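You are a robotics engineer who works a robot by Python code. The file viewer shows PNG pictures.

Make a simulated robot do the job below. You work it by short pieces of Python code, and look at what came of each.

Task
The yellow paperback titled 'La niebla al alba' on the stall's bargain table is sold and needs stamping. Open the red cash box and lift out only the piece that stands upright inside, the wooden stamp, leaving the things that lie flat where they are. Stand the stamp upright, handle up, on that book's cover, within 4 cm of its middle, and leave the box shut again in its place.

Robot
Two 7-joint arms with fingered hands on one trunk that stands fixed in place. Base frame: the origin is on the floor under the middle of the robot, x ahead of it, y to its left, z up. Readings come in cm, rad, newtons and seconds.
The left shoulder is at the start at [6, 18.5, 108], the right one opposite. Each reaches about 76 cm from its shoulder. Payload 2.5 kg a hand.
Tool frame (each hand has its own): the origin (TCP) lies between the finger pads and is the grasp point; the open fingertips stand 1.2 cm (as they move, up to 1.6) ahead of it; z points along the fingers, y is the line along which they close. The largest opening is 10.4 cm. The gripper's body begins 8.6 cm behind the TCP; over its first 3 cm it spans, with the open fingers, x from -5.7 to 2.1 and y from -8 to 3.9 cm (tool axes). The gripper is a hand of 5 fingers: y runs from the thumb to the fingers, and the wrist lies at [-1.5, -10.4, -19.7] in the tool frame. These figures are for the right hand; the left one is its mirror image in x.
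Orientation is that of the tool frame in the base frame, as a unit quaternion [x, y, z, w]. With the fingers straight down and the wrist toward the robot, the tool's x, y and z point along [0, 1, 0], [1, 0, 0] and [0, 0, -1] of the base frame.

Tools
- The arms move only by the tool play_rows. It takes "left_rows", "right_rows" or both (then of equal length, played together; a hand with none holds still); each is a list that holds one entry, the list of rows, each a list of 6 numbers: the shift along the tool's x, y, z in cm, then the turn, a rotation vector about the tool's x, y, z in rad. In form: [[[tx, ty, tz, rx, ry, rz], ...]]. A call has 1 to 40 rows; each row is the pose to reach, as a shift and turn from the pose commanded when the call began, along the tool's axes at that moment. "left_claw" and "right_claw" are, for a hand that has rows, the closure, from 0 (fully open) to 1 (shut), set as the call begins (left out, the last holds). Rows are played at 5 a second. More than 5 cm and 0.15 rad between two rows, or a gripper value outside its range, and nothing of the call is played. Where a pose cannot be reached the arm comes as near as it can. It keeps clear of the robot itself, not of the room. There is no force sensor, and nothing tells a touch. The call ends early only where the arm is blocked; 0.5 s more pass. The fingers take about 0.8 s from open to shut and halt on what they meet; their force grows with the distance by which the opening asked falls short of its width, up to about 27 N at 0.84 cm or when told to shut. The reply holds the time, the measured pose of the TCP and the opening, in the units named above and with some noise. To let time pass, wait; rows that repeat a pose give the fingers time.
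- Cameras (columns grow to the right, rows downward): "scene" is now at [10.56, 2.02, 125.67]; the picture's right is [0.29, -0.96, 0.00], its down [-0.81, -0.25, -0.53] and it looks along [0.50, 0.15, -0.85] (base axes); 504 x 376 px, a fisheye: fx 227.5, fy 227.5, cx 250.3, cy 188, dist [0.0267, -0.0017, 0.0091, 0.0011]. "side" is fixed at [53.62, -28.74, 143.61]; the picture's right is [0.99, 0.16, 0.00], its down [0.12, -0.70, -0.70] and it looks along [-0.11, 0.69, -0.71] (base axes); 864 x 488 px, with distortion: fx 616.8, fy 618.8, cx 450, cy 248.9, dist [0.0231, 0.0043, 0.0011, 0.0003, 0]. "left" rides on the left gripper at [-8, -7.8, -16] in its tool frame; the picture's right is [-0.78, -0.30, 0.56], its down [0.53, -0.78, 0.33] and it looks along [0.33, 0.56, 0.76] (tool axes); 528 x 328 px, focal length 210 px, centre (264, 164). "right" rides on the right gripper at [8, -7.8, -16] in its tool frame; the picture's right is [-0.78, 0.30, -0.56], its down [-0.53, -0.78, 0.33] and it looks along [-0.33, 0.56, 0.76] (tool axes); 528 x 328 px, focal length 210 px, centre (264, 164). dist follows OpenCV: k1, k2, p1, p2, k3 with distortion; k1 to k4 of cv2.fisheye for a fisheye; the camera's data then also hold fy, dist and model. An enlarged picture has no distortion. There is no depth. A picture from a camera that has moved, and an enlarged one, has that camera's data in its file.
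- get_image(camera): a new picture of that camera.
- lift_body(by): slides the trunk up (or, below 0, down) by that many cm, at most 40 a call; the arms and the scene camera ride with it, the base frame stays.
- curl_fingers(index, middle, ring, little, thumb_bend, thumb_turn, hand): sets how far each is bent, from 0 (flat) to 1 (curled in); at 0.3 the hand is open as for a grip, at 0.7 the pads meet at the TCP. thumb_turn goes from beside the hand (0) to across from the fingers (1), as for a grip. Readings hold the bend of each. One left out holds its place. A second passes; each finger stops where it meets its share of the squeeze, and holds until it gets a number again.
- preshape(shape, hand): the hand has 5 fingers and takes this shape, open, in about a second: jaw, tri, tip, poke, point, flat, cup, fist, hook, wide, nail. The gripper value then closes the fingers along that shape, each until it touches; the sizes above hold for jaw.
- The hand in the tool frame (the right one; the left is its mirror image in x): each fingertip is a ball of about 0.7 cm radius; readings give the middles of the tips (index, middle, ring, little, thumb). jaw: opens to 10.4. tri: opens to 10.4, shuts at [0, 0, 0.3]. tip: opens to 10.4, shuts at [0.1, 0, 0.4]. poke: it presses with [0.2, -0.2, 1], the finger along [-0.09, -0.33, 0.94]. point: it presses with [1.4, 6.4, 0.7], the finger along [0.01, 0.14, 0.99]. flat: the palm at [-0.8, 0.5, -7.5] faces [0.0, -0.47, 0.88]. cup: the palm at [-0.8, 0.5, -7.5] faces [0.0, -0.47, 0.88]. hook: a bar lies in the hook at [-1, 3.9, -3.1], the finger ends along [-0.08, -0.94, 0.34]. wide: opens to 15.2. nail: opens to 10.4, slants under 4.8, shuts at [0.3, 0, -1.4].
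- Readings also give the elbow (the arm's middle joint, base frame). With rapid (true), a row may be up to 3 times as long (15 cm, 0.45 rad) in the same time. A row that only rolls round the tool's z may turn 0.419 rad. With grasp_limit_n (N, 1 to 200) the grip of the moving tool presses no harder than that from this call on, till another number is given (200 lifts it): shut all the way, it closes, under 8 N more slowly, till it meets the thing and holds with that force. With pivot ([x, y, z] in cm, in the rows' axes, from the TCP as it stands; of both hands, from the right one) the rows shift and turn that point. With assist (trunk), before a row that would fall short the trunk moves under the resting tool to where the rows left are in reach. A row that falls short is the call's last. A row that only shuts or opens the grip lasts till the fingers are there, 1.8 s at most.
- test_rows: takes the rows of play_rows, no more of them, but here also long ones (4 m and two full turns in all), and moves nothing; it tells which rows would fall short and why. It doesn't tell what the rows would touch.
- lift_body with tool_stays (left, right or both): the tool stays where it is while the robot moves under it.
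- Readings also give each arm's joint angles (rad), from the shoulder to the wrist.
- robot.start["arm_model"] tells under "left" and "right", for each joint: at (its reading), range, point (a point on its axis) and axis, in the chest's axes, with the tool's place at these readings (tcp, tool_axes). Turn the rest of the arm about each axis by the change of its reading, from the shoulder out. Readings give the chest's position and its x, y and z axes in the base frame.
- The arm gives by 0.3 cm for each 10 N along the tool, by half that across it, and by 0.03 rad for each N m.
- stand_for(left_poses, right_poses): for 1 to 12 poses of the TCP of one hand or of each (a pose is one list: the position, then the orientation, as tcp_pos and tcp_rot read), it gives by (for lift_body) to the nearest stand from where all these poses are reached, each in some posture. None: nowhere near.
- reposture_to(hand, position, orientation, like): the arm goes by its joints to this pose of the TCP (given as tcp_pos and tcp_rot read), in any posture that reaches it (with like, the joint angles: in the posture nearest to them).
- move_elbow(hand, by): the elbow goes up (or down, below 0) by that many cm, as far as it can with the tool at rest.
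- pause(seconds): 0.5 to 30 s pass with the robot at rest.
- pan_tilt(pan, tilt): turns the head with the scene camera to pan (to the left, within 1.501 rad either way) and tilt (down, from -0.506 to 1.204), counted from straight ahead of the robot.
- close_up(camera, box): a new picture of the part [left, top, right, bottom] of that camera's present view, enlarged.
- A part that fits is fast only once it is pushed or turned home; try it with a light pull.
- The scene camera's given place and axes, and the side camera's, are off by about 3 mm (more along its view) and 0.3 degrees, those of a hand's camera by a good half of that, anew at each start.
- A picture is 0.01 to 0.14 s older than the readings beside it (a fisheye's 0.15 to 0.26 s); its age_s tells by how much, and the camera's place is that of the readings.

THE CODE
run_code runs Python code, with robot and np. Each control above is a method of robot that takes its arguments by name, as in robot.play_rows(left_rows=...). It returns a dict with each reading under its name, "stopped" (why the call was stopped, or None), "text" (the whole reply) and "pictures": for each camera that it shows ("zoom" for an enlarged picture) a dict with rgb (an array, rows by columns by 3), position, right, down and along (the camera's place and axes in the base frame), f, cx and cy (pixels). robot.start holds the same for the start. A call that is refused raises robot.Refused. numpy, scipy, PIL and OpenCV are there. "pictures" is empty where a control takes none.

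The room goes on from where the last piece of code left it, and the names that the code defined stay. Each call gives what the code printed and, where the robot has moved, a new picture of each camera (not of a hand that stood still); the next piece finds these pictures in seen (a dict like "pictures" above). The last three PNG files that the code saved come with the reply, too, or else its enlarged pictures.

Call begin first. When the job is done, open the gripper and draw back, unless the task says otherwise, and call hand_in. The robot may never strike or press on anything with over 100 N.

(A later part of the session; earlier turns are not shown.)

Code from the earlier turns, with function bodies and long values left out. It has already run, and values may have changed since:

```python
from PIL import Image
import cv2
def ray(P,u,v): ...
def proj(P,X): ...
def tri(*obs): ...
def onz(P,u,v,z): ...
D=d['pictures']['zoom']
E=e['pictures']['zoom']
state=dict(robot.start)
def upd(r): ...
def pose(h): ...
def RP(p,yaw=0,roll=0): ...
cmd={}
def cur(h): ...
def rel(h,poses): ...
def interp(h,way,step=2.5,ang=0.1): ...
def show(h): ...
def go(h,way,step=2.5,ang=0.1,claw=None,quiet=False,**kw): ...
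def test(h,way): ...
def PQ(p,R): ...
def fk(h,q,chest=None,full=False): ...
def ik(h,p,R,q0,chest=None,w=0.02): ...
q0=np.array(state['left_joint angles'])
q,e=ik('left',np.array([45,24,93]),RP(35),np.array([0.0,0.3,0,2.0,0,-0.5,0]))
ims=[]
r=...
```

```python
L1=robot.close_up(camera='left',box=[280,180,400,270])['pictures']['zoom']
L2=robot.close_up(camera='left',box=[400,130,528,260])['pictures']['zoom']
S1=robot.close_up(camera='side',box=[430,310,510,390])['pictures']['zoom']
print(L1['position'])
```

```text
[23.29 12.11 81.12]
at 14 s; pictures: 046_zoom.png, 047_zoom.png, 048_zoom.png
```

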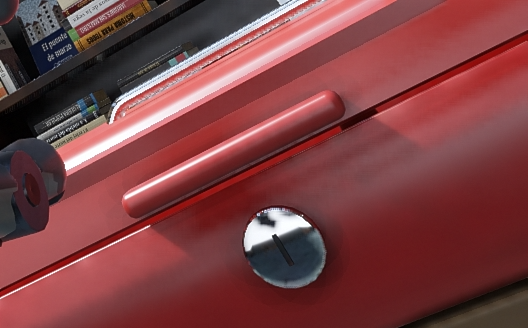

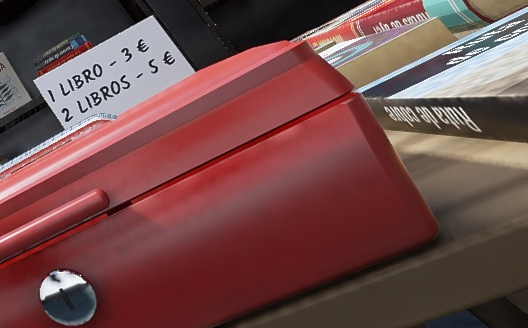

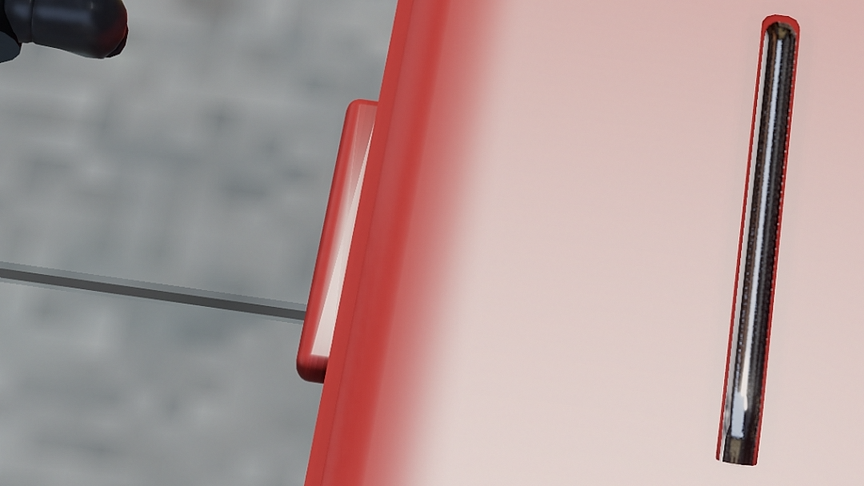

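```python
def onx(P,u,v,x):
    o,d=ray(P,u,v);return (o+d*(x-o[0])/d[0]).round(2)
def ony(P,u,v,y):
    o,d=ray(P,u,v);return (o+d*(y-o[1])/d[1]).round(2)
def tips(h):
    p,R=pose(h);return p+R.apply(np.array(state[h+'_fingertips']))
print('lip top',onx(L1,230,143,46.6),'lip bot',onx(L1,240,169,46.6))
print('lip ends',onx(L1,123,205,46.6),onx(L1,343,101,46.6))
print('seam',onx(L1,60,269,47.3),onx(L1,450,72,47.3),onx(L2,352,92,47.3))
print('lock',onx(L1,284,247,46.8),onx(L1,268,207,46.8),onx(L1,245,260,46.8))
print('lid edges',onx(L1,200,126,47.3),onx(L1,190,103,47.5))
print('bottom',onx(L2,330,287,47.3),'table edge',onx(L2,400,275,46.5),onx(L2,400,275,46))
print('lip front',onz(S1,297,365,77.9),onz(S1,346,112,77.9),'lid front',onz(S1,323,382,79),onz(S1,379,102,79))
print('lipR',tri((L1,340,101),(S1,300,372)),'lipL',tri((L1,126,205),(S1,350,105)))
print('thumb',tips('left')[4],proj(S1,tips('left')[4]),proj(L1,tips('left')[4]))
print('table edge',onz(D,243,480,72),onz(E,140,360,72))
```

```text
lip top [46.6  17.12 78.71] lip bot [46.6  17.26 77.97]
lip ends [46.6  20.93 78.52] [46.6  13.84 78.35]
seam [47.3  24.18 77.58] [47.3  11.16 77.72] [47.3   5.08 77.73]
lock [46.8  17.38 75.59] [46.8  17.18 76.7 ] [46.8  18.55 75.69]
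lid edges [47.3  17.78 79.46] [47.5  17.73 80.17]
bottom [47.3   9.33 72.36] table edge [46.5   7.56 72.25] [46.    7.66 72.44]
lip front [46.29 14.01 77.9 ] [46.27 20.54 77.9 ] lid front [46.99 12.98 79.  ] [47.05 20.09 79.  ]
lipR (array([46.41, 13.76, 78.33]), [0.15, 0.15]) lipL (array([46.33, 20.59, 78.41]), [0.19, 0.19])
thumb [40.44170876 19.9807681  80.5572091 ] [71.95172747 20.89359732] [ 44.25818728 176.301323  ]
table edge [47.1   2.04 72.  ] [47.76 37.69 72.  ]
at 14 s; pictures: none, as the robot has not moved
```

```python
r=go('left',[cur('left')]*4,claw=0.5,quiet=True)
def tcp_for(tip,R,i=4,h='left'):
    return np.array(tip,float)-R.apply(np.array(state[h+'_fingertips'][i]))
R=RP(15)
way=[(tcp_for([42,19.6,76.6],R),R),(tcp_for([45,19.6,76.6],R),R)]
test('left',way)
r=go('left',way,step=1.0)
def zoom(cam,X,half):
    P=robot.get_image(camera=cam)['pictures'][cam]
    u,v=proj(P,X);H_,W_=P['rgb'].shape[:2]
    hw=half*W_/H_ if cam!='scene' else half
    l=int(np.clip(u-hw,0,W_-2*hw));t=int(np.clip(v-half,0,H_-2*half))
    return robot.close_up(camera=cam,box=[l,t,int(l+2*hw),int(t+2*half)])['pictures']['zoom']
def mark(P,pts,name,col=(0,255,0)):
    im=np.ascontiguousarray(P['rgb'].copy())
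    for X in pts:
        u,v=proj(P,X)
        if abs(u)<5000 and abs(v)<5000: cv2.drawMarker(im,(int(round(u)),int(round(v))),col,cv2.MARKER_CROSS,9,1)
    Image.fromarray(im).save(name)
Z1=zoom('side',[46.5,19,78],40);Z2=zoom('left',[46.5,19,77],35)
mark(Z1,tips('left'),'z1.png');mark(Z2,tips('left'),'z2.png')
```

```text
every row is in reach
left fingertips at the last pose, as now bent (base frame): [[46.8, 18.9, 82.9], [46.8, 20.6, 82.9], [46.4, 22.2, 83.0], [45.4, 23.8, 83.6], [45.0, 19.5, 76.5]]
left t 17.7 tcp [45.48 19.49 79.84] zaxis [ 0.965 -0.002 -0.264] yaxis [0.264 0.002 0.965] w 5.09
  tips [[46.72, 18.84, 82.97], [46.72, 20.63, 82.9], [46.42, 22.22, 83.03], [45.27, 23.78, 83.64], [44.89, 19.48, 76.55]]
  joints [-0.232, 0.565, -0.48, 1.719, -2.115, -0.862, 2.489] elbow [2.36, 32.19, 84.77] chest [0.13, -0.09, 108.09] bend [0.5, 0.5, 0.5, 0.5, 0.5, 1.0]
at 18 s; pictures: scene, left, side, z1.png, z2.png
```

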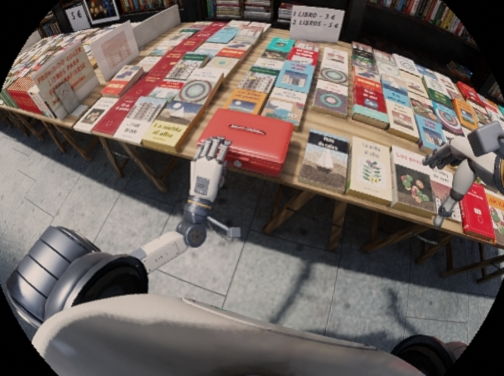

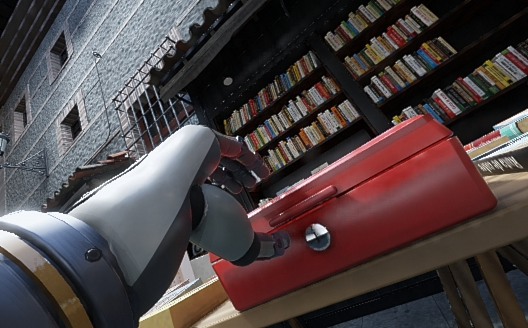

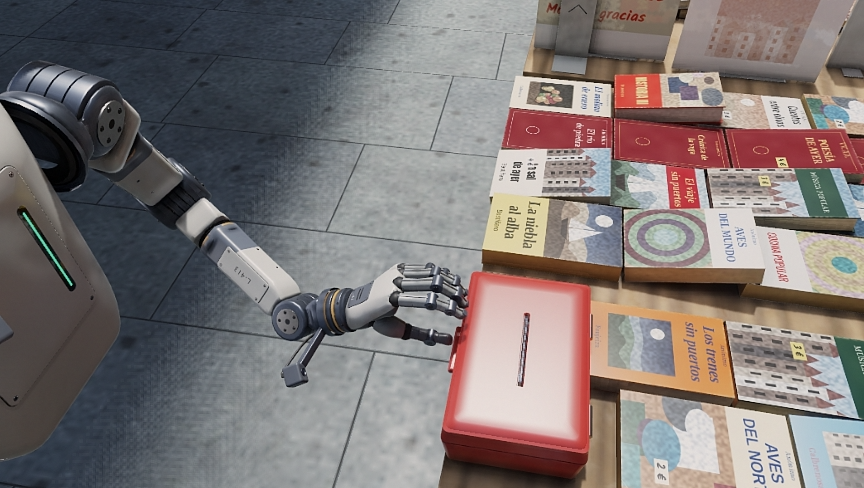

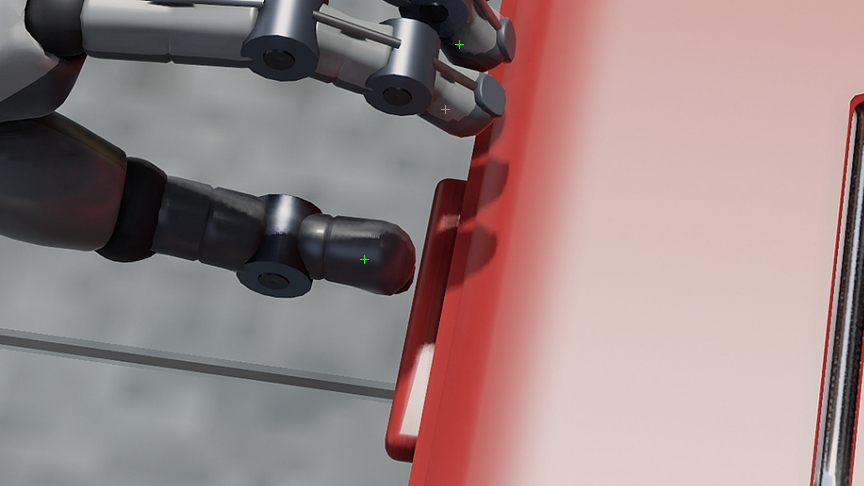

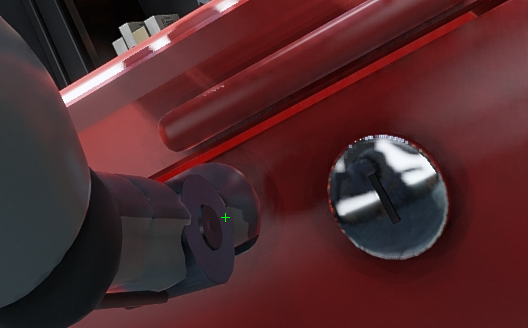

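```python
p,R=cur('left')
r=go('left',[(p+[1.2,-0.15,0.1],R)],step=0.3)
Z1=zoom('side',[46.5,19,78],40);Z2=zoom('left',[46.5,19,77],35)
mark(Z1,tips('left'),'z1.png');mark(Z2,tips('left'),'z2.png')
```

```text
left t 19.2 tcp [46.77 19.19 79.91] zaxis [ 0.965 -0.004 -0.264] yaxis [0.264 0.003 0.965] w 5.19
  tips [[48.01, 18.55, 83.04], [48.01, 20.34, 82.97], [47.72, 21.92, 83.09], [46.57, 23.49, 83.7], [46.12, 19.19, 76.43]]
  joints [-0.199, 0.538, -0.468, 1.698, -2.122, -0.827, 2.491] elbow [2.97, 31.5, 84.36] chest [0.13, -0.09, 108.07] bend [0.5, 0.5, 0.5, 0.5, 0.5, 1.0]
at 19 s; pictures: scene, left, side, z1.png, z2.png
```

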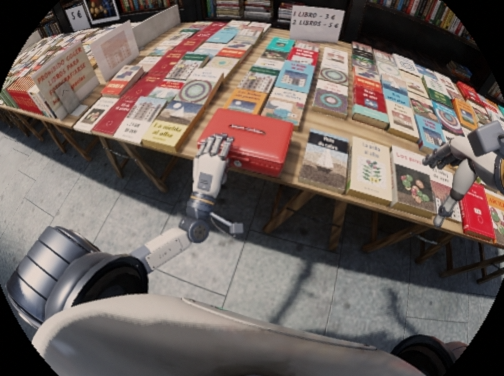

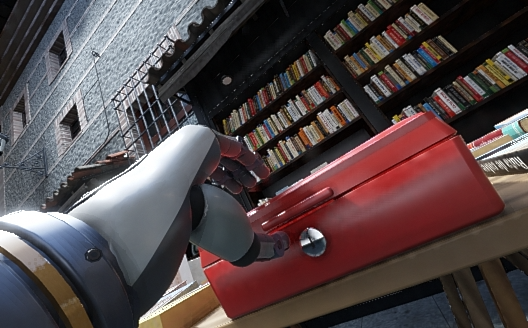

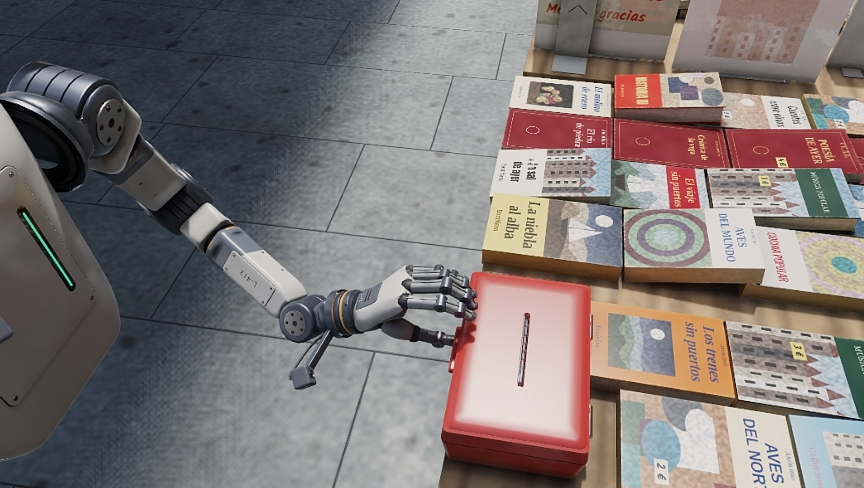

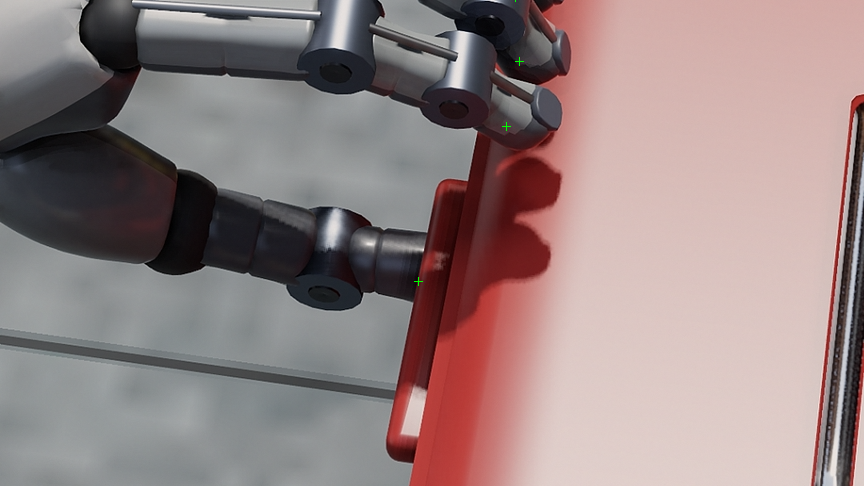

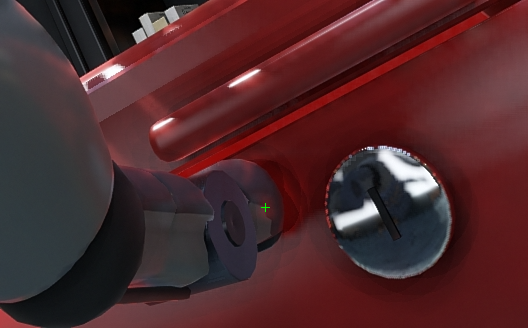

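```python
HX,HZ=63.3,77.5
def lidpt(th,u,n,y):
    t=np.radians(th)
    return np.array([HX-u*np.cos(t)+n*np.sin(t),y,HZ+u*np.sin(t)+n*np.cos(t)])
TH=np.array([-0.04,-3.45,0.3])
def thumbpose(th,u,n,y,pit):
    R=RP(pit);return (lidpt(th,u,n,y)-R.apply(TH),R)
yT=cur('left')[0][1]-0.04;print(yT,cur('left')[0]+cur('left')[1].apply(TH))
u0=HX-(cur('left')[0]+cur('left')[1].apply(TH))[0]
way=[thumbpose(th,u0-0.05,-0.4,yT,15+th*0.5) for th in np.arange(0,12.1,1.5)]
r=go('left',way,step=0.5)
Z1=zoom('side',[48,19,80],50);Z2=zoom('left',tips('left')[4],60)
mark(Z1,tips('left'),'z1.png');mark(Z2,tips('left'),'z2.png')
```

```text
19.410000000000004 [46.16894171 19.41       76.5840889 ]
left t 21.7 tcp [47.45 19.35 83.8 ] zaxis [ 0.934 -0.004 -0.356] yaxis [ 0.356 -0.001  0.934] w 5.09
  tips [[48.98, 18.7, 86.79], [48.99, 20.49, 86.73], [48.7, 22.07, 86.89], [47.63, 23.63, 87.61], [46.62, 19.32, 80.65]]
  joints [-0.274, 0.497, -0.29, 1.95, -1.888, -0.531, 2.211] elbow [1.47, 30.62, 84.44] chest [0.15, -0.09, 108.02] bend [0.5, 0.5, 0.5, 0.5, 0.51, 1.0]
at 22 s; pictures: scene, left, side, z1.png, z2.png
```

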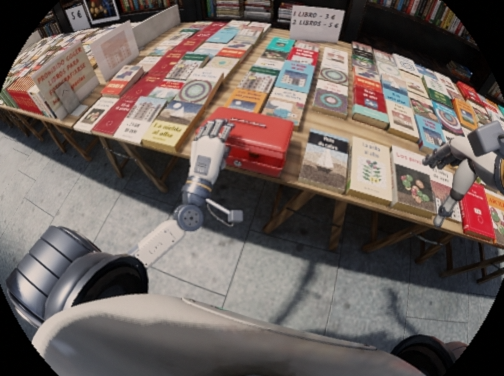

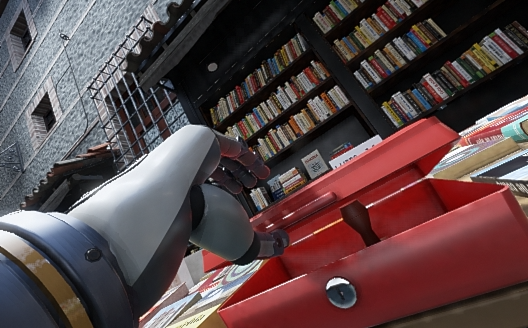

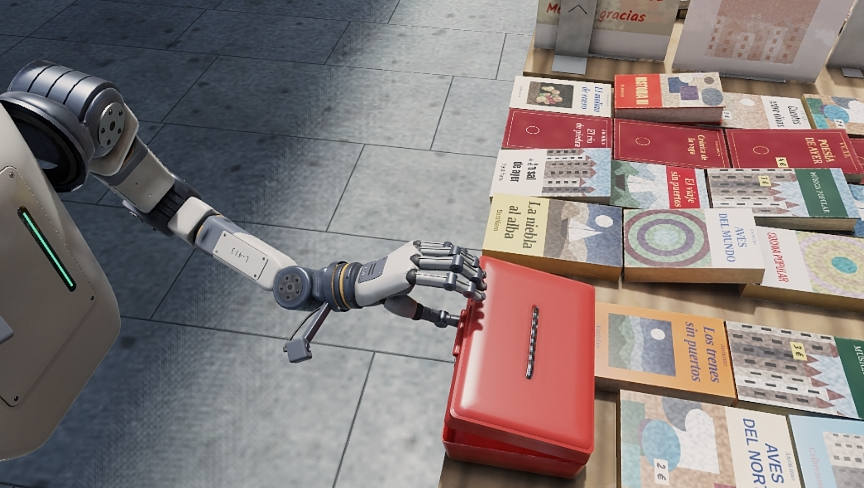

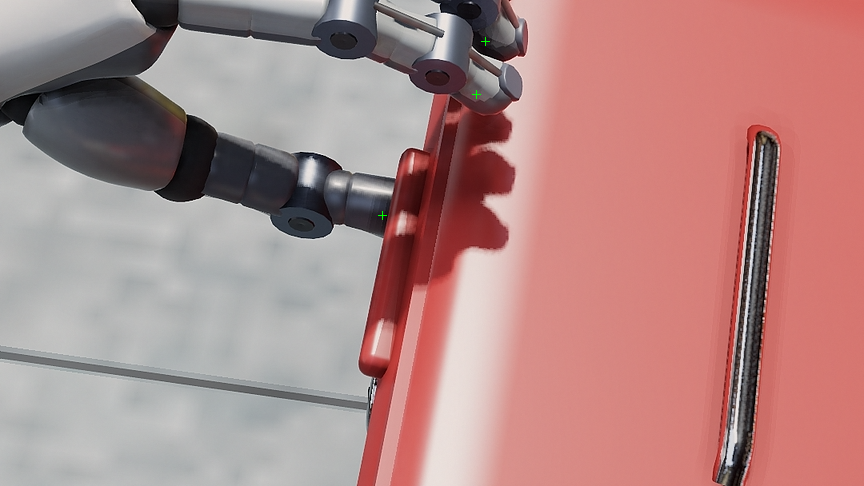

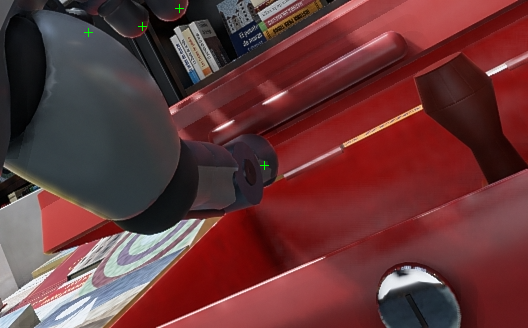

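```python
r=go('left',[cur('left')]*4,claw=0.64)
TH=np.array(state['left_fingertips'][4]);print(TH)
p,R=cur('left');t=p+R.apply(TH);th0=np.degrees(np.arctan2(t[2]-HZ,HX-t[0]))+1.33;print(th0,np.hypot(t[2]-HZ,HX-t[0]))
way=[thumbpose(th,u0-0.05,-0.4,yT,np.interp(th,[th0,40],[21,58])) for th in np.linspace(th0,40,14)[1:]]
test('left',way+[thumbpose(th,u0-0.05,-0.4,yT,th+18) for th in (50,60,70,78)])
r=go('left',way,step=1.0)
Z1=zoom('side',tips('left')[4],60);Z2=zoom('left',tips('left')[4],70)
mark(Z1,tips('left'),'z1.png');mark(Z2,tips('left'),'z2.png')
```

```text
left t 23.6 tcp [47.48 19.37 83.81] zaxis [ 0.934 -0.004 -0.356] yaxis [ 0.356 -0.001  0.934] w 4.54
  tips [[48.79, 18.8, 86.04], [48.83, 20.48, 86.1], [48.47, 22.11, 86.2], [47.38, 23.71, 86.78], [46.56, 19.35, 80.3]]
  joints [-0.274, 0.497, -0.288, 1.95, -1.888, -0.529, 2.211] elbow [1.17, 30.72, 84.28] chest [0.14, -0.09, 108.02] bend [0.55, 0.56, 0.56, 0.56, 0.52, 1.0]
[-0.02 -3.61  0.39]
11.404471055297298 17.02681014010435
every row is in reach
left fingertips at the last pose, as now bent (base frame): [[65.6, 18.7, 93.4], [65.6, 20.4, 93.4], [65.6, 22.0, 93.7], [65.9, 23.6, 94.9], [59.8, 19.3, 94.0]]
left t 26.9 tcp [52.79 19.36 90.31] zaxis [ 0.528  0.    -0.849] yaxis [0.849 0.    0.528] w 3.66
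  tips [[55.18, 18.79, 91.29], [55.25, 20.47, 91.32], [55.01, 22.1, 91.62], [54.5, 23.7, 92.75], [50.76, 19.39, 88.63]]
  joints [0.443, 0.791, -0.457, 2.166, 0.178, -1.143, 0.803] elbow [16.1, 36.96, 91.03] chest [0.13, -0.08, 108.08] bend [0.55, 0.56, 0.56, 0.56, 0.56, 1.0]
at 27 s; pictures: scene, left, side, z1.png, z2.png
```

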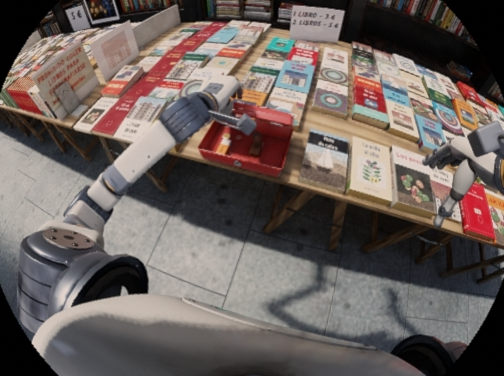

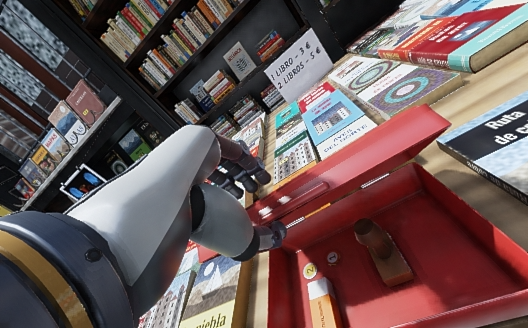

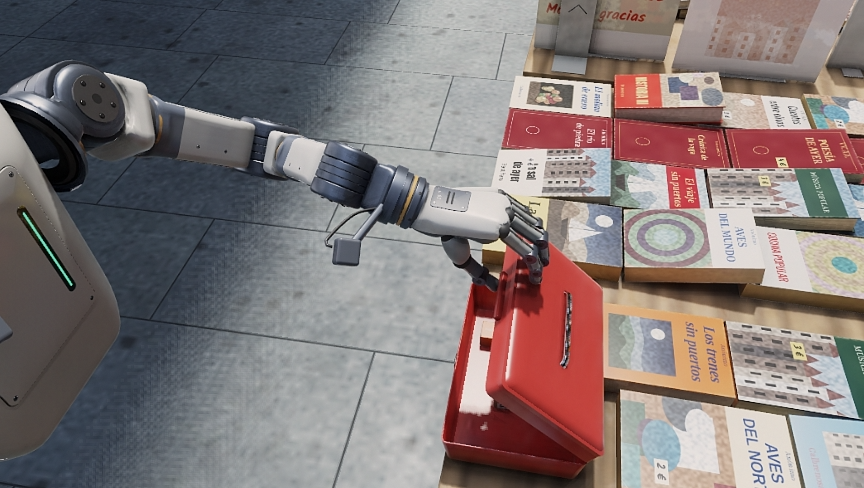

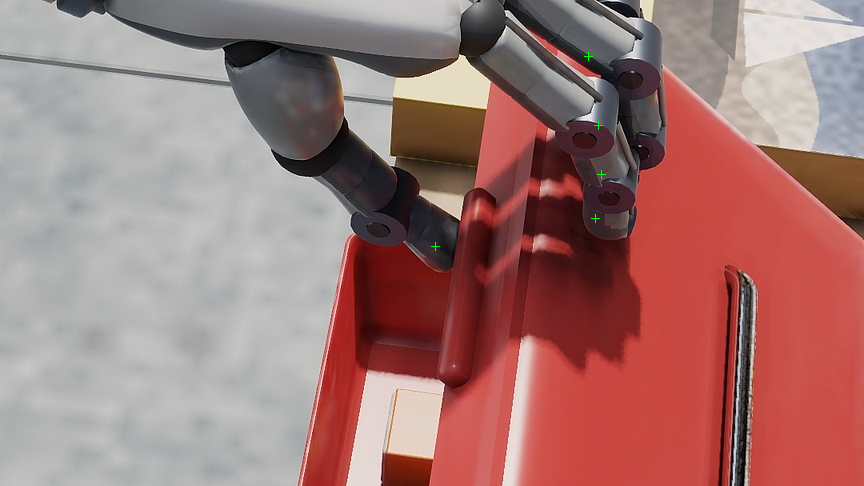

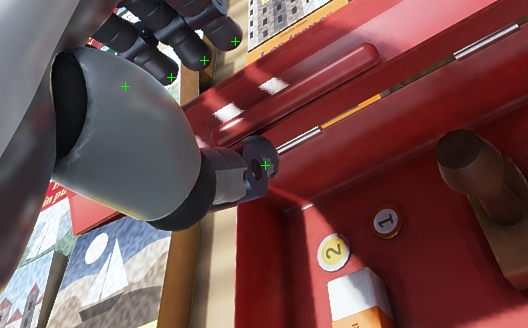

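```python
TH=np.array(state['left_fingertips'][4]);print(TH)
print('lip R',tri((Z1,455,380),(Z2,372,54)),'lip L',tri((Z1,479,194),(Z2,218,135)))
print(ony(Z1,455,380,13.9),ony(Z1,479,194,20.5))
Z3=robot.close_up(camera='side',box=[430,370,640,488])['pictures']['zoom']
Z4=robot.close_up(camera='left',box=[260,150,460,328])['pictures']['zoom']
Z5=robot.close_up(camera='scene',box=[190,95,305,190])['pictures']['zoom']
```

```text
[ 0.03 -2.61  0.36]
lip R (array([51.93, 13.93, 89.59]), [0.08, 0.08]) lip L (array([51.86, 20.5 , 89.95]), [0.08, 0.08])
[51.91 13.9  89.5 ] [51.86 20.5  89.84]
at 27 s; pictures: 077_zoom.png, 078_zoom.png, 079_zoom.png
```

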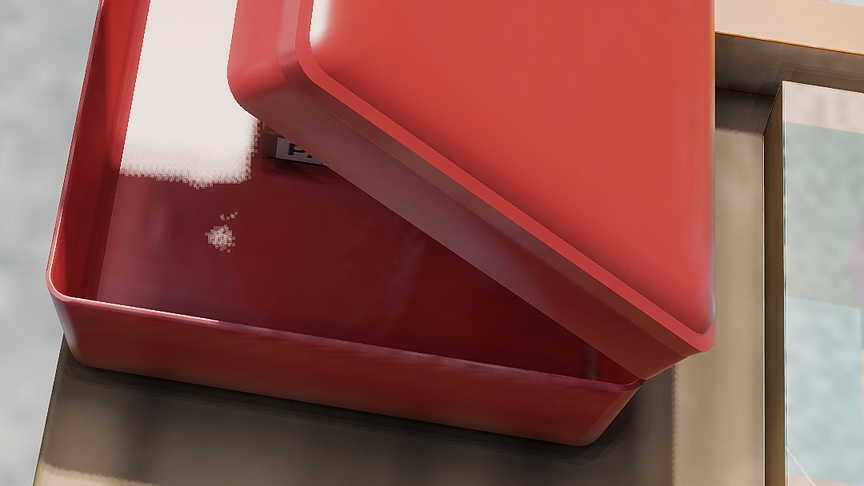

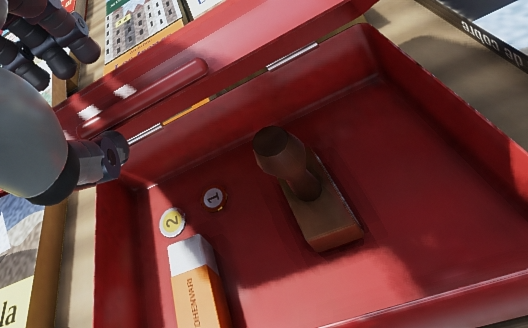

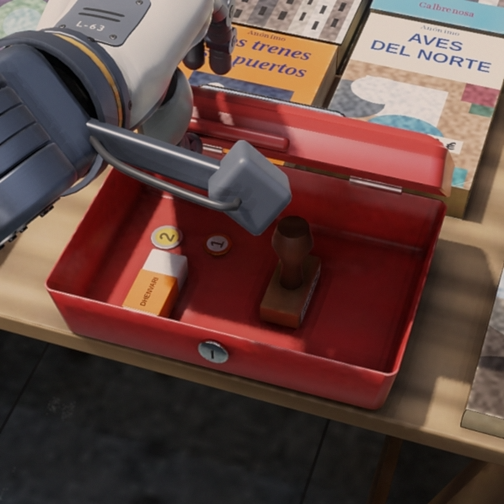

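```python
p,R=cur('left');t=p+R.apply(TH);rr=np.hypot(t[2]-HZ,HX-t[0]);th0=np.degrees(np.arctan2(t[2]-HZ,HX-t[0]))+1.9;print(th0,rr)
way=[thumbpose(th,rr,-0.55,yT,np.interp(th,[th0,72],[58,90])) for th in np.linspace(th0,72,14)[1:]]
r=go('left',way,step=1.0)
Z1=zoom('side',tips('left')[4],70);Z2=zoom('left',tips('left')[4],90)
mark(Z1,tips('left'),'z1.png');mark(Z2,tips('left'),'z2.png')
```

```text
43.81020140322959 16.80991430828253
left t 30.0 tcp [60.18 19.15 93.64] zaxis [-0.007 -0.001 -1.   ] yaxis [ 1.    -0.007 -0.007] w 3.71
  tips [[62.72, 18.56, 93.19], [62.8, 20.24, 93.18], [62.78, 21.87, 93.56], [62.96, 23.47, 94.78], [57.57, 19.2, 93.3]]
  joints [1.169, 0.461, -0.595, 1.323, 0.649, -1.58, 0.382] elbow [29.33, 29.61, 99.95] chest [0.14, -0.09, 108.08] bend [0.55, 0.56, 0.56, 0.56, 0.55, 1.0]
at 30 s; pictures: scene, left, side, z1.png, z2.png
```

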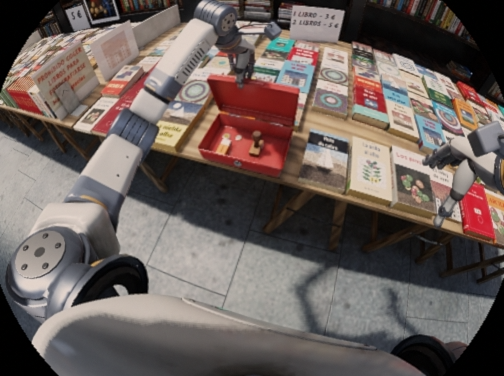

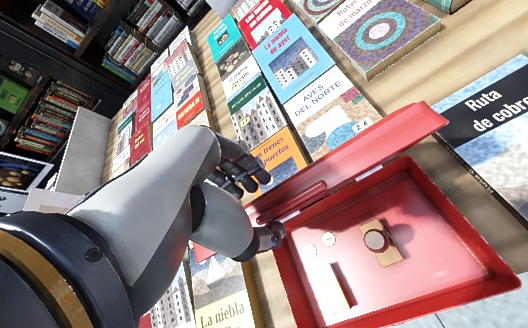

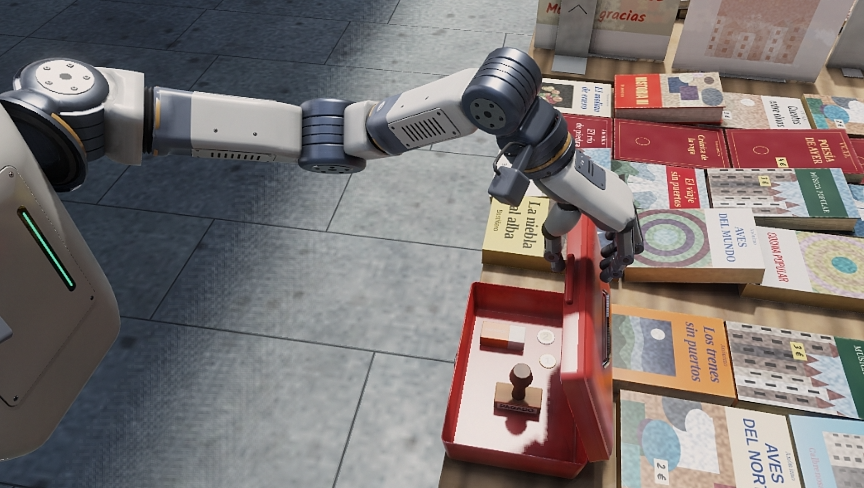

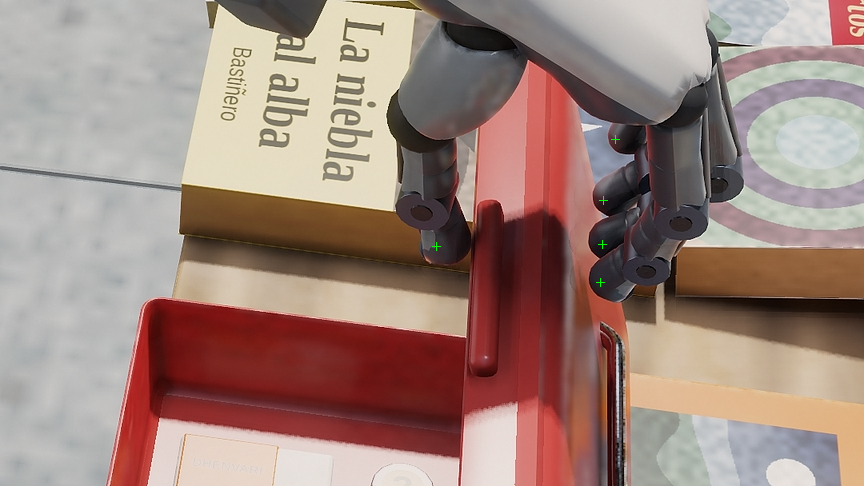

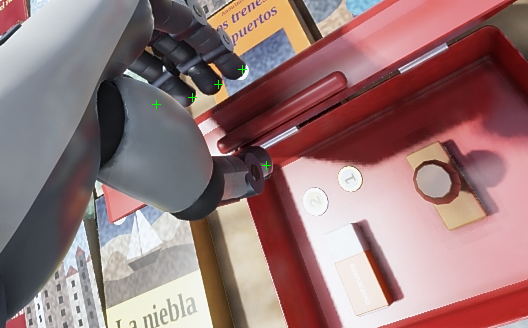

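```python
r=go('left',[cur('left')]*4,claw=0.57,quiet=True)
TH=np.array(state['left_fingertips'][4]);print(TH)
def lidpose(th,u,n,y,pit): return (lidpt(th,u,n,y),RP(pit))
def inlid(X,th):
    t=np.radians(th);dx=X[0]-HX;dz=X[2]-HZ
    return np.array([-dx*np.cos(t)+dz*np.sin(t),dx*np.sin(t)+dz*np.cos(t)]).round(2)
print(inlid(cur('left')[0],72),[inlid(t,72) for t in tips('left')])
yC=cur('left')[0][1]
way=[lidpose(72,15.6,1.9,yC,90),lidpose(72,15.0,1.9,yC,89),lidpose(74,14.4,1.8,yC,88),lidpose(78,14.2,1.7,yC,88),lidpose(82,14.2,1.7,yC,88),lidpose(86,14.2,1.7,yC,88)]
test('left',way+[lidpose(t,14.2,1.7,yC,pp) for t,pp in((95,86),(105,84),(115,82))])
r=go('left',way,step=0.4)
Z1=zoom('side',tips('left')[4],70);Z2=zoom('left',tips('left')[4],90)
mark(Z1,tips('left'),'z1.png');mark(Z2,tips('left'),'z2.png')
```

```text
[-0.04 -3.07  0.26]
[16.35  2.04] [array([15.02,  4.59]), array([14.91,  4.69]), array([15.17,  4.81]), array([16.39,  5.46]), array([17.  , -1.05])]
every row is in reach
left fingertips at the last pose, as now bent (base frame): [[73.8, 18.6, 89.5], [73.9, 20.3, 89.5], [73.9, 21.9, 89.8], [73.9, 23.5, 91.1], [67.9, 19.2, 88.8]]
left t 34.4 tcp [63.97 19.24 91.71] zaxis [ 0.028 -0.006 -1.   ] yaxis [ 1.    -0.006  0.028] w 4.37
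  tips [[66.89, 18.58, 91.43], [67.02, 20.36, 91.35], [67.04, 21.86, 91.62], [67.24, 23.52, 92.98], [60.91, 19.22, 91.36]]
  joints [1.197, 0.391, -0.614, 1.108, 0.607, -1.405, 0.314] elbow [30.18, 27.68, 100.32] chest [0.14, -0.09, 108.08] bend [0.53, 0.53, 0.53, 0.53, 0.54, 1.0]
at 35 s; pictures: scene, left, side, z1.png, z2.png
```

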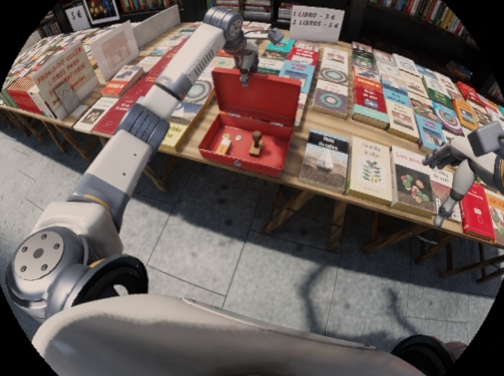

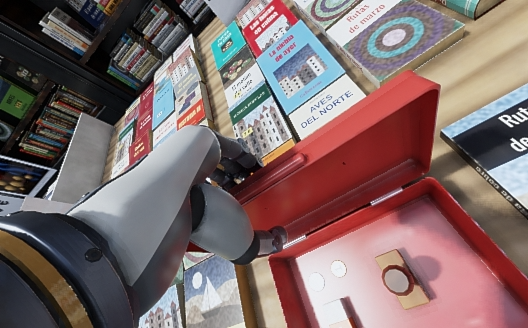

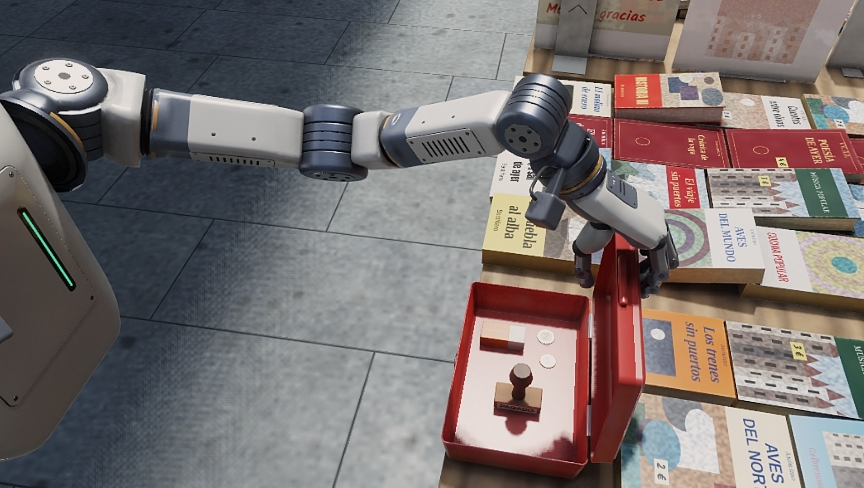

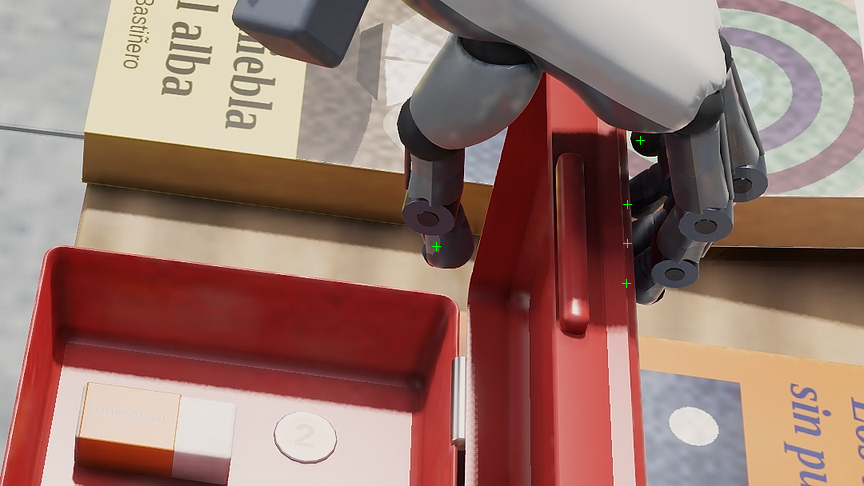

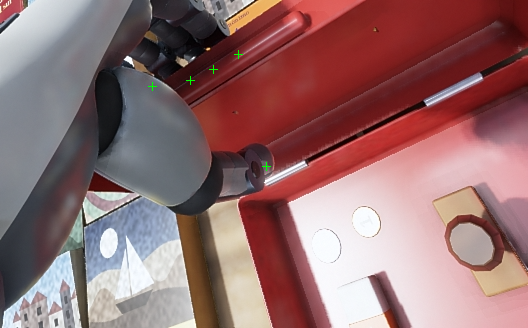

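```python
def lidangle_pic(name):
    P=robot.close_up(camera='side',box=[540,230,760,480])['pictures']['zoom']
    return P
ims=[]
for th,pp in((92,87),(98,86)):
    r=go('left',[lidpose(th,14.2,1.7,yC,pp)],step=0.3)
    P=robot.get_image(camera='side')['pictures']['side'];ims.append(cv2.resize(P['rgb'][200:488,540:760],None,fx=3,fy=3,interpolation=cv2.INTER_CUBIC))
Image.fromarray(np.hstack(ims)).save('m.png')
```

```text
left t 36.0 tcp [65.48 19.21 91.52] zaxis [ 0.044 -0.002 -0.999] yaxis [ 0.999 -0.006  0.044] w 4.45
  tips [[68.49, 18.61, 91.27], [68.53, 20.33, 91.21], [68.55, 21.83, 91.49], [68.73, 23.48, 92.86], [62.42, 19.19, 91.13]]
  joints [1.229, 0.356, -0.621, 1.009, 0.592, -1.344, 0.283] elbow [30.44, 26.57, 101.17] chest [0.15, -0.09, 108.08] bend [0.52, 0.52, 0.52, 0.53, 0.53, 1.0]
left t 37.4 tcp [66.96 19.13 91.17] zaxis [ 0.065 -0.003 -0.998] yaxis [ 0.998 -0.007  0.065] w 4.4
  tips [[69.87, 18.51, 90.84], [70.02, 20.25, 90.93], [70.03, 21.75, 91.2], [70.1, 23.36, 92.56], [63.91, 19.11, 90.71]]
  joints [1.257, 0.323, -0.623, 0.911, 0.585, -1.278, 0.251] elbow [31.28, 26.28, 101.66] chest [0.15, -0.09, 108.08] bend [0.53, 0.52, 0.52, 0.52, 0.52, 1.0]
at 37 s; pictures: scene, left, side, m.png
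```

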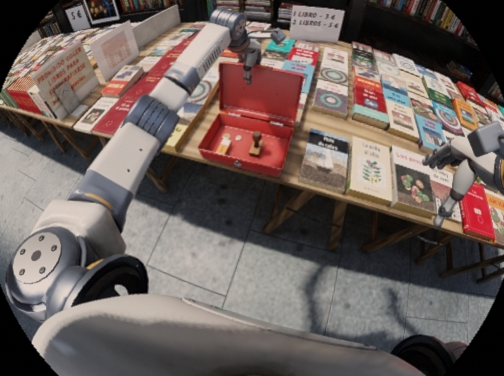

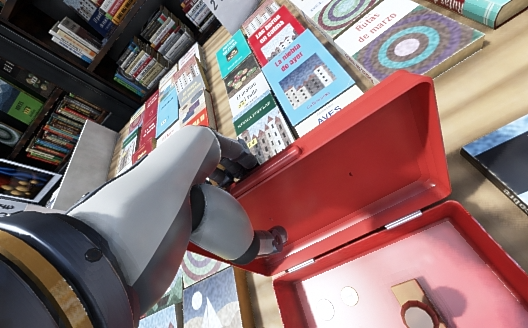

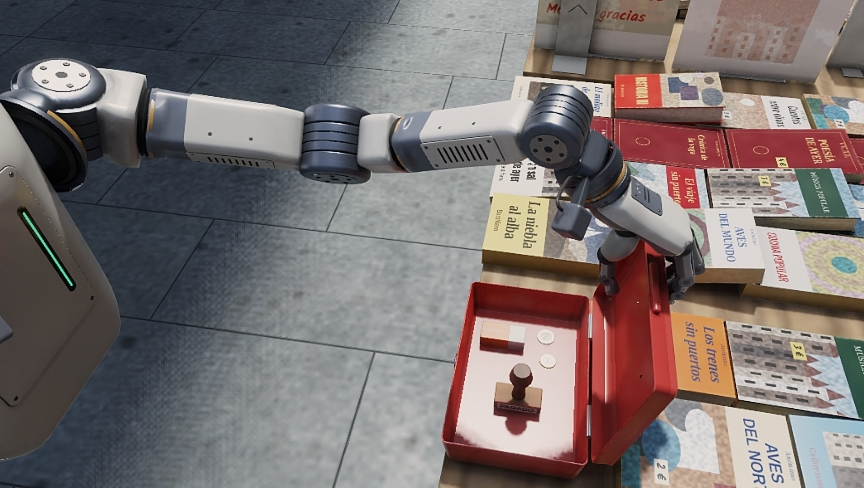

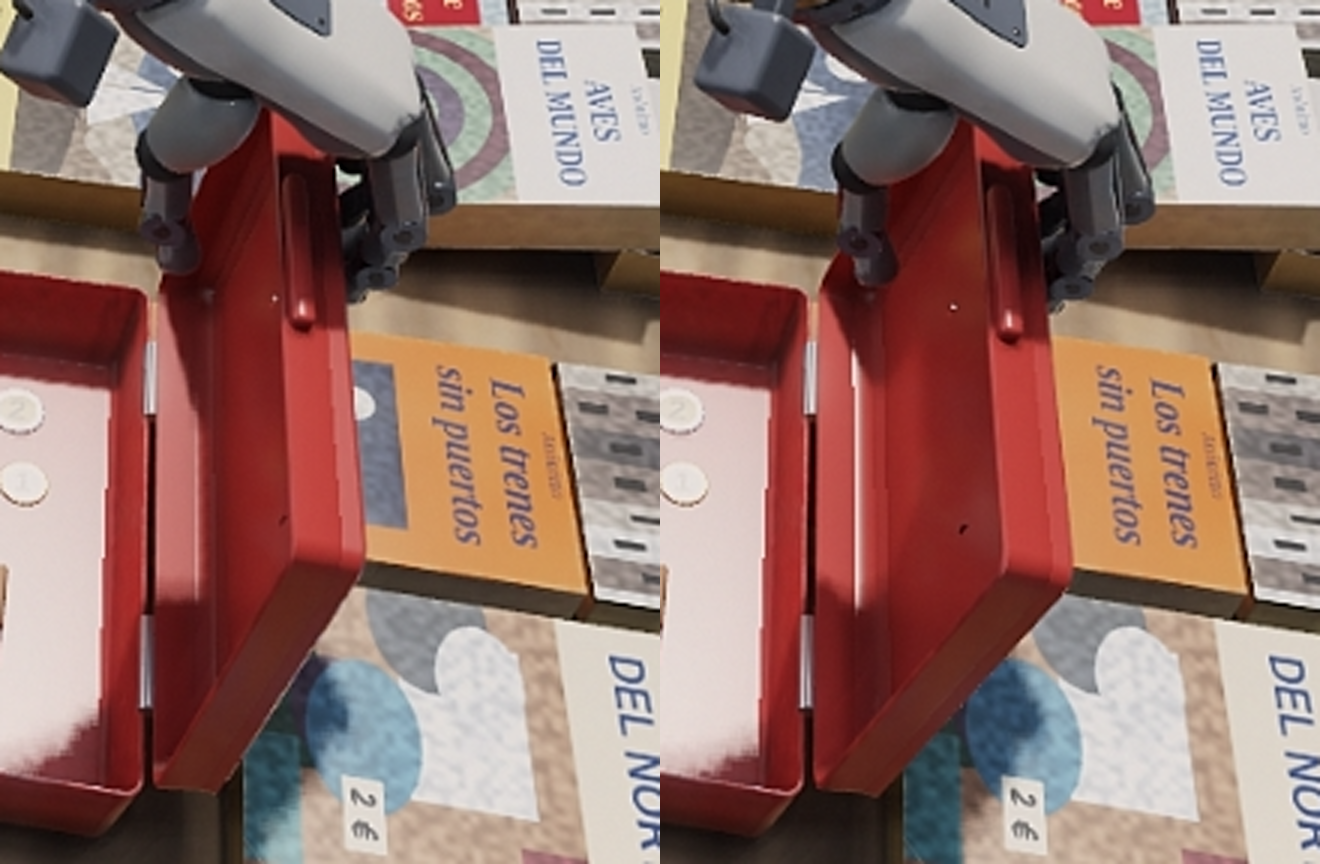

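```python
ims=[]
for th,pp in((103,85),(108,85)):
    r=go('left',[lidpose(th,14.2,1.7,yC,pp)],step=0.3)
    P=robot.get_image(camera='side')['pictures']['side'];ims.append(cv2.resize(P['rgb'][200:488,540:760],None,fx=3,fy=3,interpolation=cv2.INTER_CUBIC))
Image.fromarray(np.hstack(ims)).save('m.png')
```

```text
left t 38.7 tcp [68.18 19.26 90.99] zaxis [ 0.085  0.003 -0.996] yaxis [ 0.996 -0.002  0.085] w 4.51
  tips [[71.15, 18.65, 90.79], [71.24, 20.4, 90.81], [71.24, 21.9, 91.1], [71.16, 23.39, 92.47], [65.14, 19.23, 90.47]]
  joints [1.283, 0.291, -0.628, 0.817, 0.569, -1.21, 0.229] elbow [31.53, 24.92, 102.31] chest [0.14, -0.09, 108.08] bend [0.53, 0.52, 0.52, 0.53, 0.52, 1.0]
left t 40.0 tcp [69.24 19.28 90.4 ] zaxis [ 0.085  0.003 -0.996] yaxis [ 0.996 -0.002  0.085] w 4.51
  tips [[72.21, 18.67, 90.2], [72.3, 20.42, 90.22], [72.3, 21.92, 90.51], [72.34, 23.43, 91.84], [66.2, 19.25, 89.88]]
  joints [1.321, 0.25, -0.63, 0.691, 0.571, -1.147, 0.188] elbow [31.99, 24.04, 103.09] chest [0.14, -0.1, 108.08] bend [0.53, 0.52, 0.52, 0.53, 0.52, 1.0]
at 40 s; pictures: scene, left, side, m.png
```

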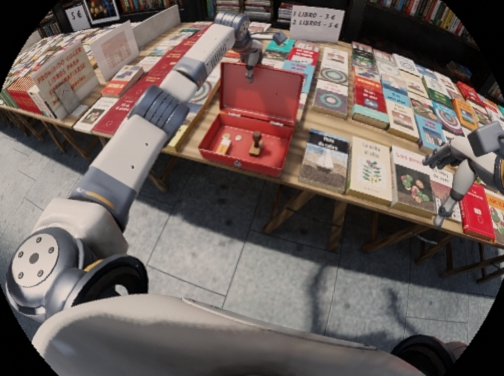

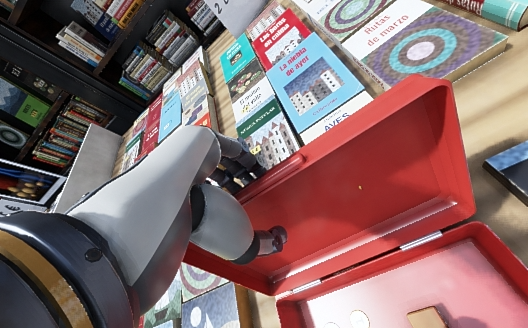

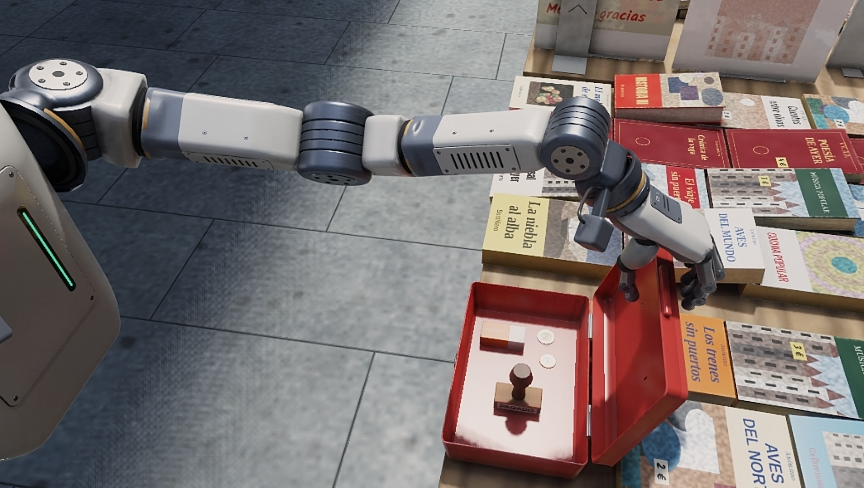

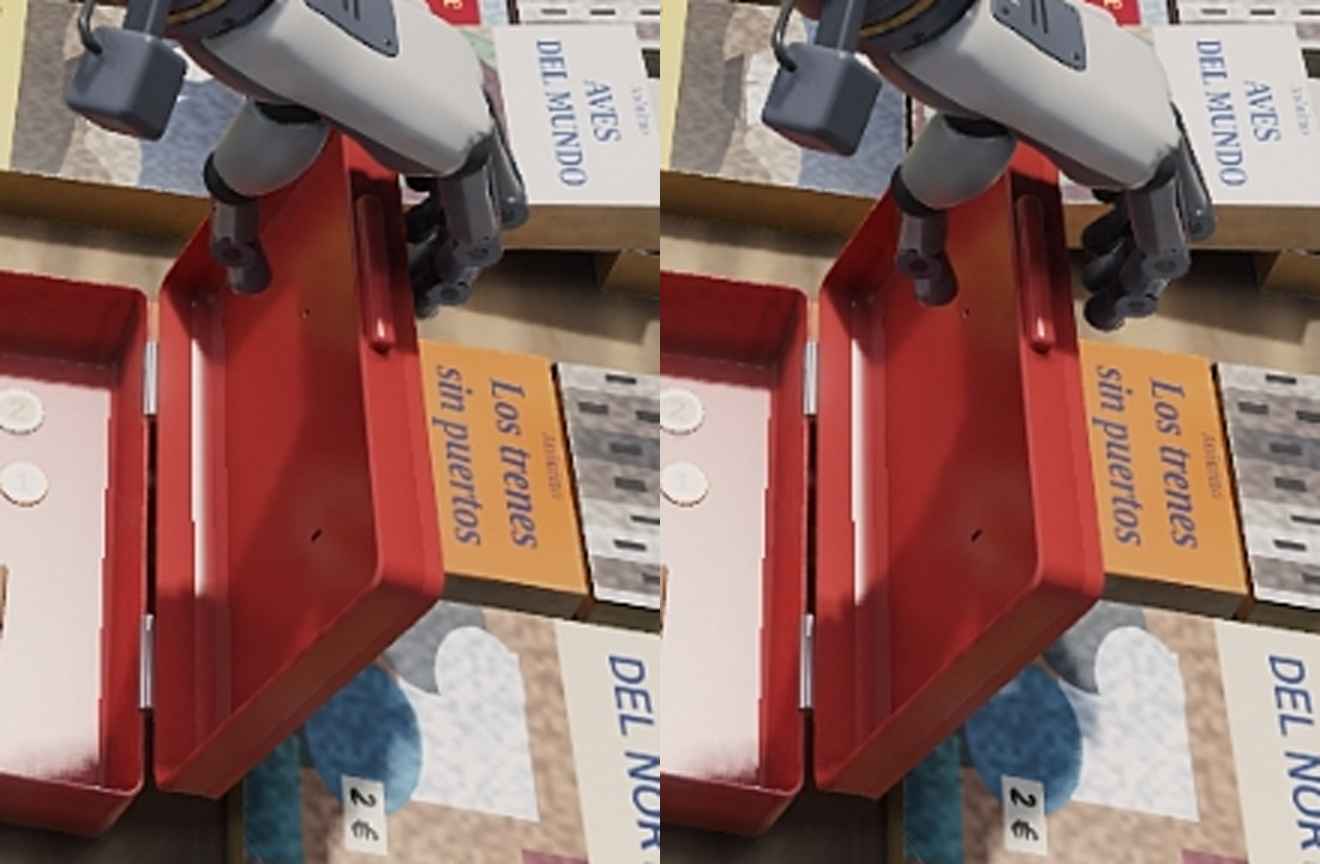

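```python
way=[([69.2,yC,93.5],RP(81)),([69.0,yC,97],RP(78)),([58,yC+1,98],RP(80)),([53,21,94],RP(85))]
rt=test('left',way)
if 'every row' in rt['text']:
    r=go('left',way,step=1.2)
    Z1=zoom('side',[56,14,76],41);Z2=zoom('left',[56,14,76],45);Z3=zoom('scene',[56,14,76],30)
```

```text
every row is in reach
left fingertips at the last pose, as now bent (base frame): [[56.0, 20.3, 93.8], [56.1, 22.0, 93.8], [56.0, 23.6, 94.1], [56.1, 25.1, 95.4], [50.1, 20.9, 93.4]]
left t 44.8 tcp [53.02 20.89 93.91] zaxis [ 0.089 -0.002 -0.996] yaxis [ 0.996 -0.004  0.089] w 4.51
  tips [[55.99, 20.27, 93.72], [56.08, 22.02, 93.74], [56.08, 23.52, 94.02], [56.12, 25.04, 95.35], [49.99, 20.86, 93.38]]
  joints [0.934, 0.686, -0.492, 1.834, 0.7, -1.653, 0.546] elbow [24.16, 34.82, 96.71] chest [0.01, 0.03, 108.16] bend [0.53, 0.52, 0.52, 0.53, 0.52, 1.0]
at 45 s; pictures: scene, left, side, 107_zoom.png, 109_zoom.png, 111_zoom.png
```

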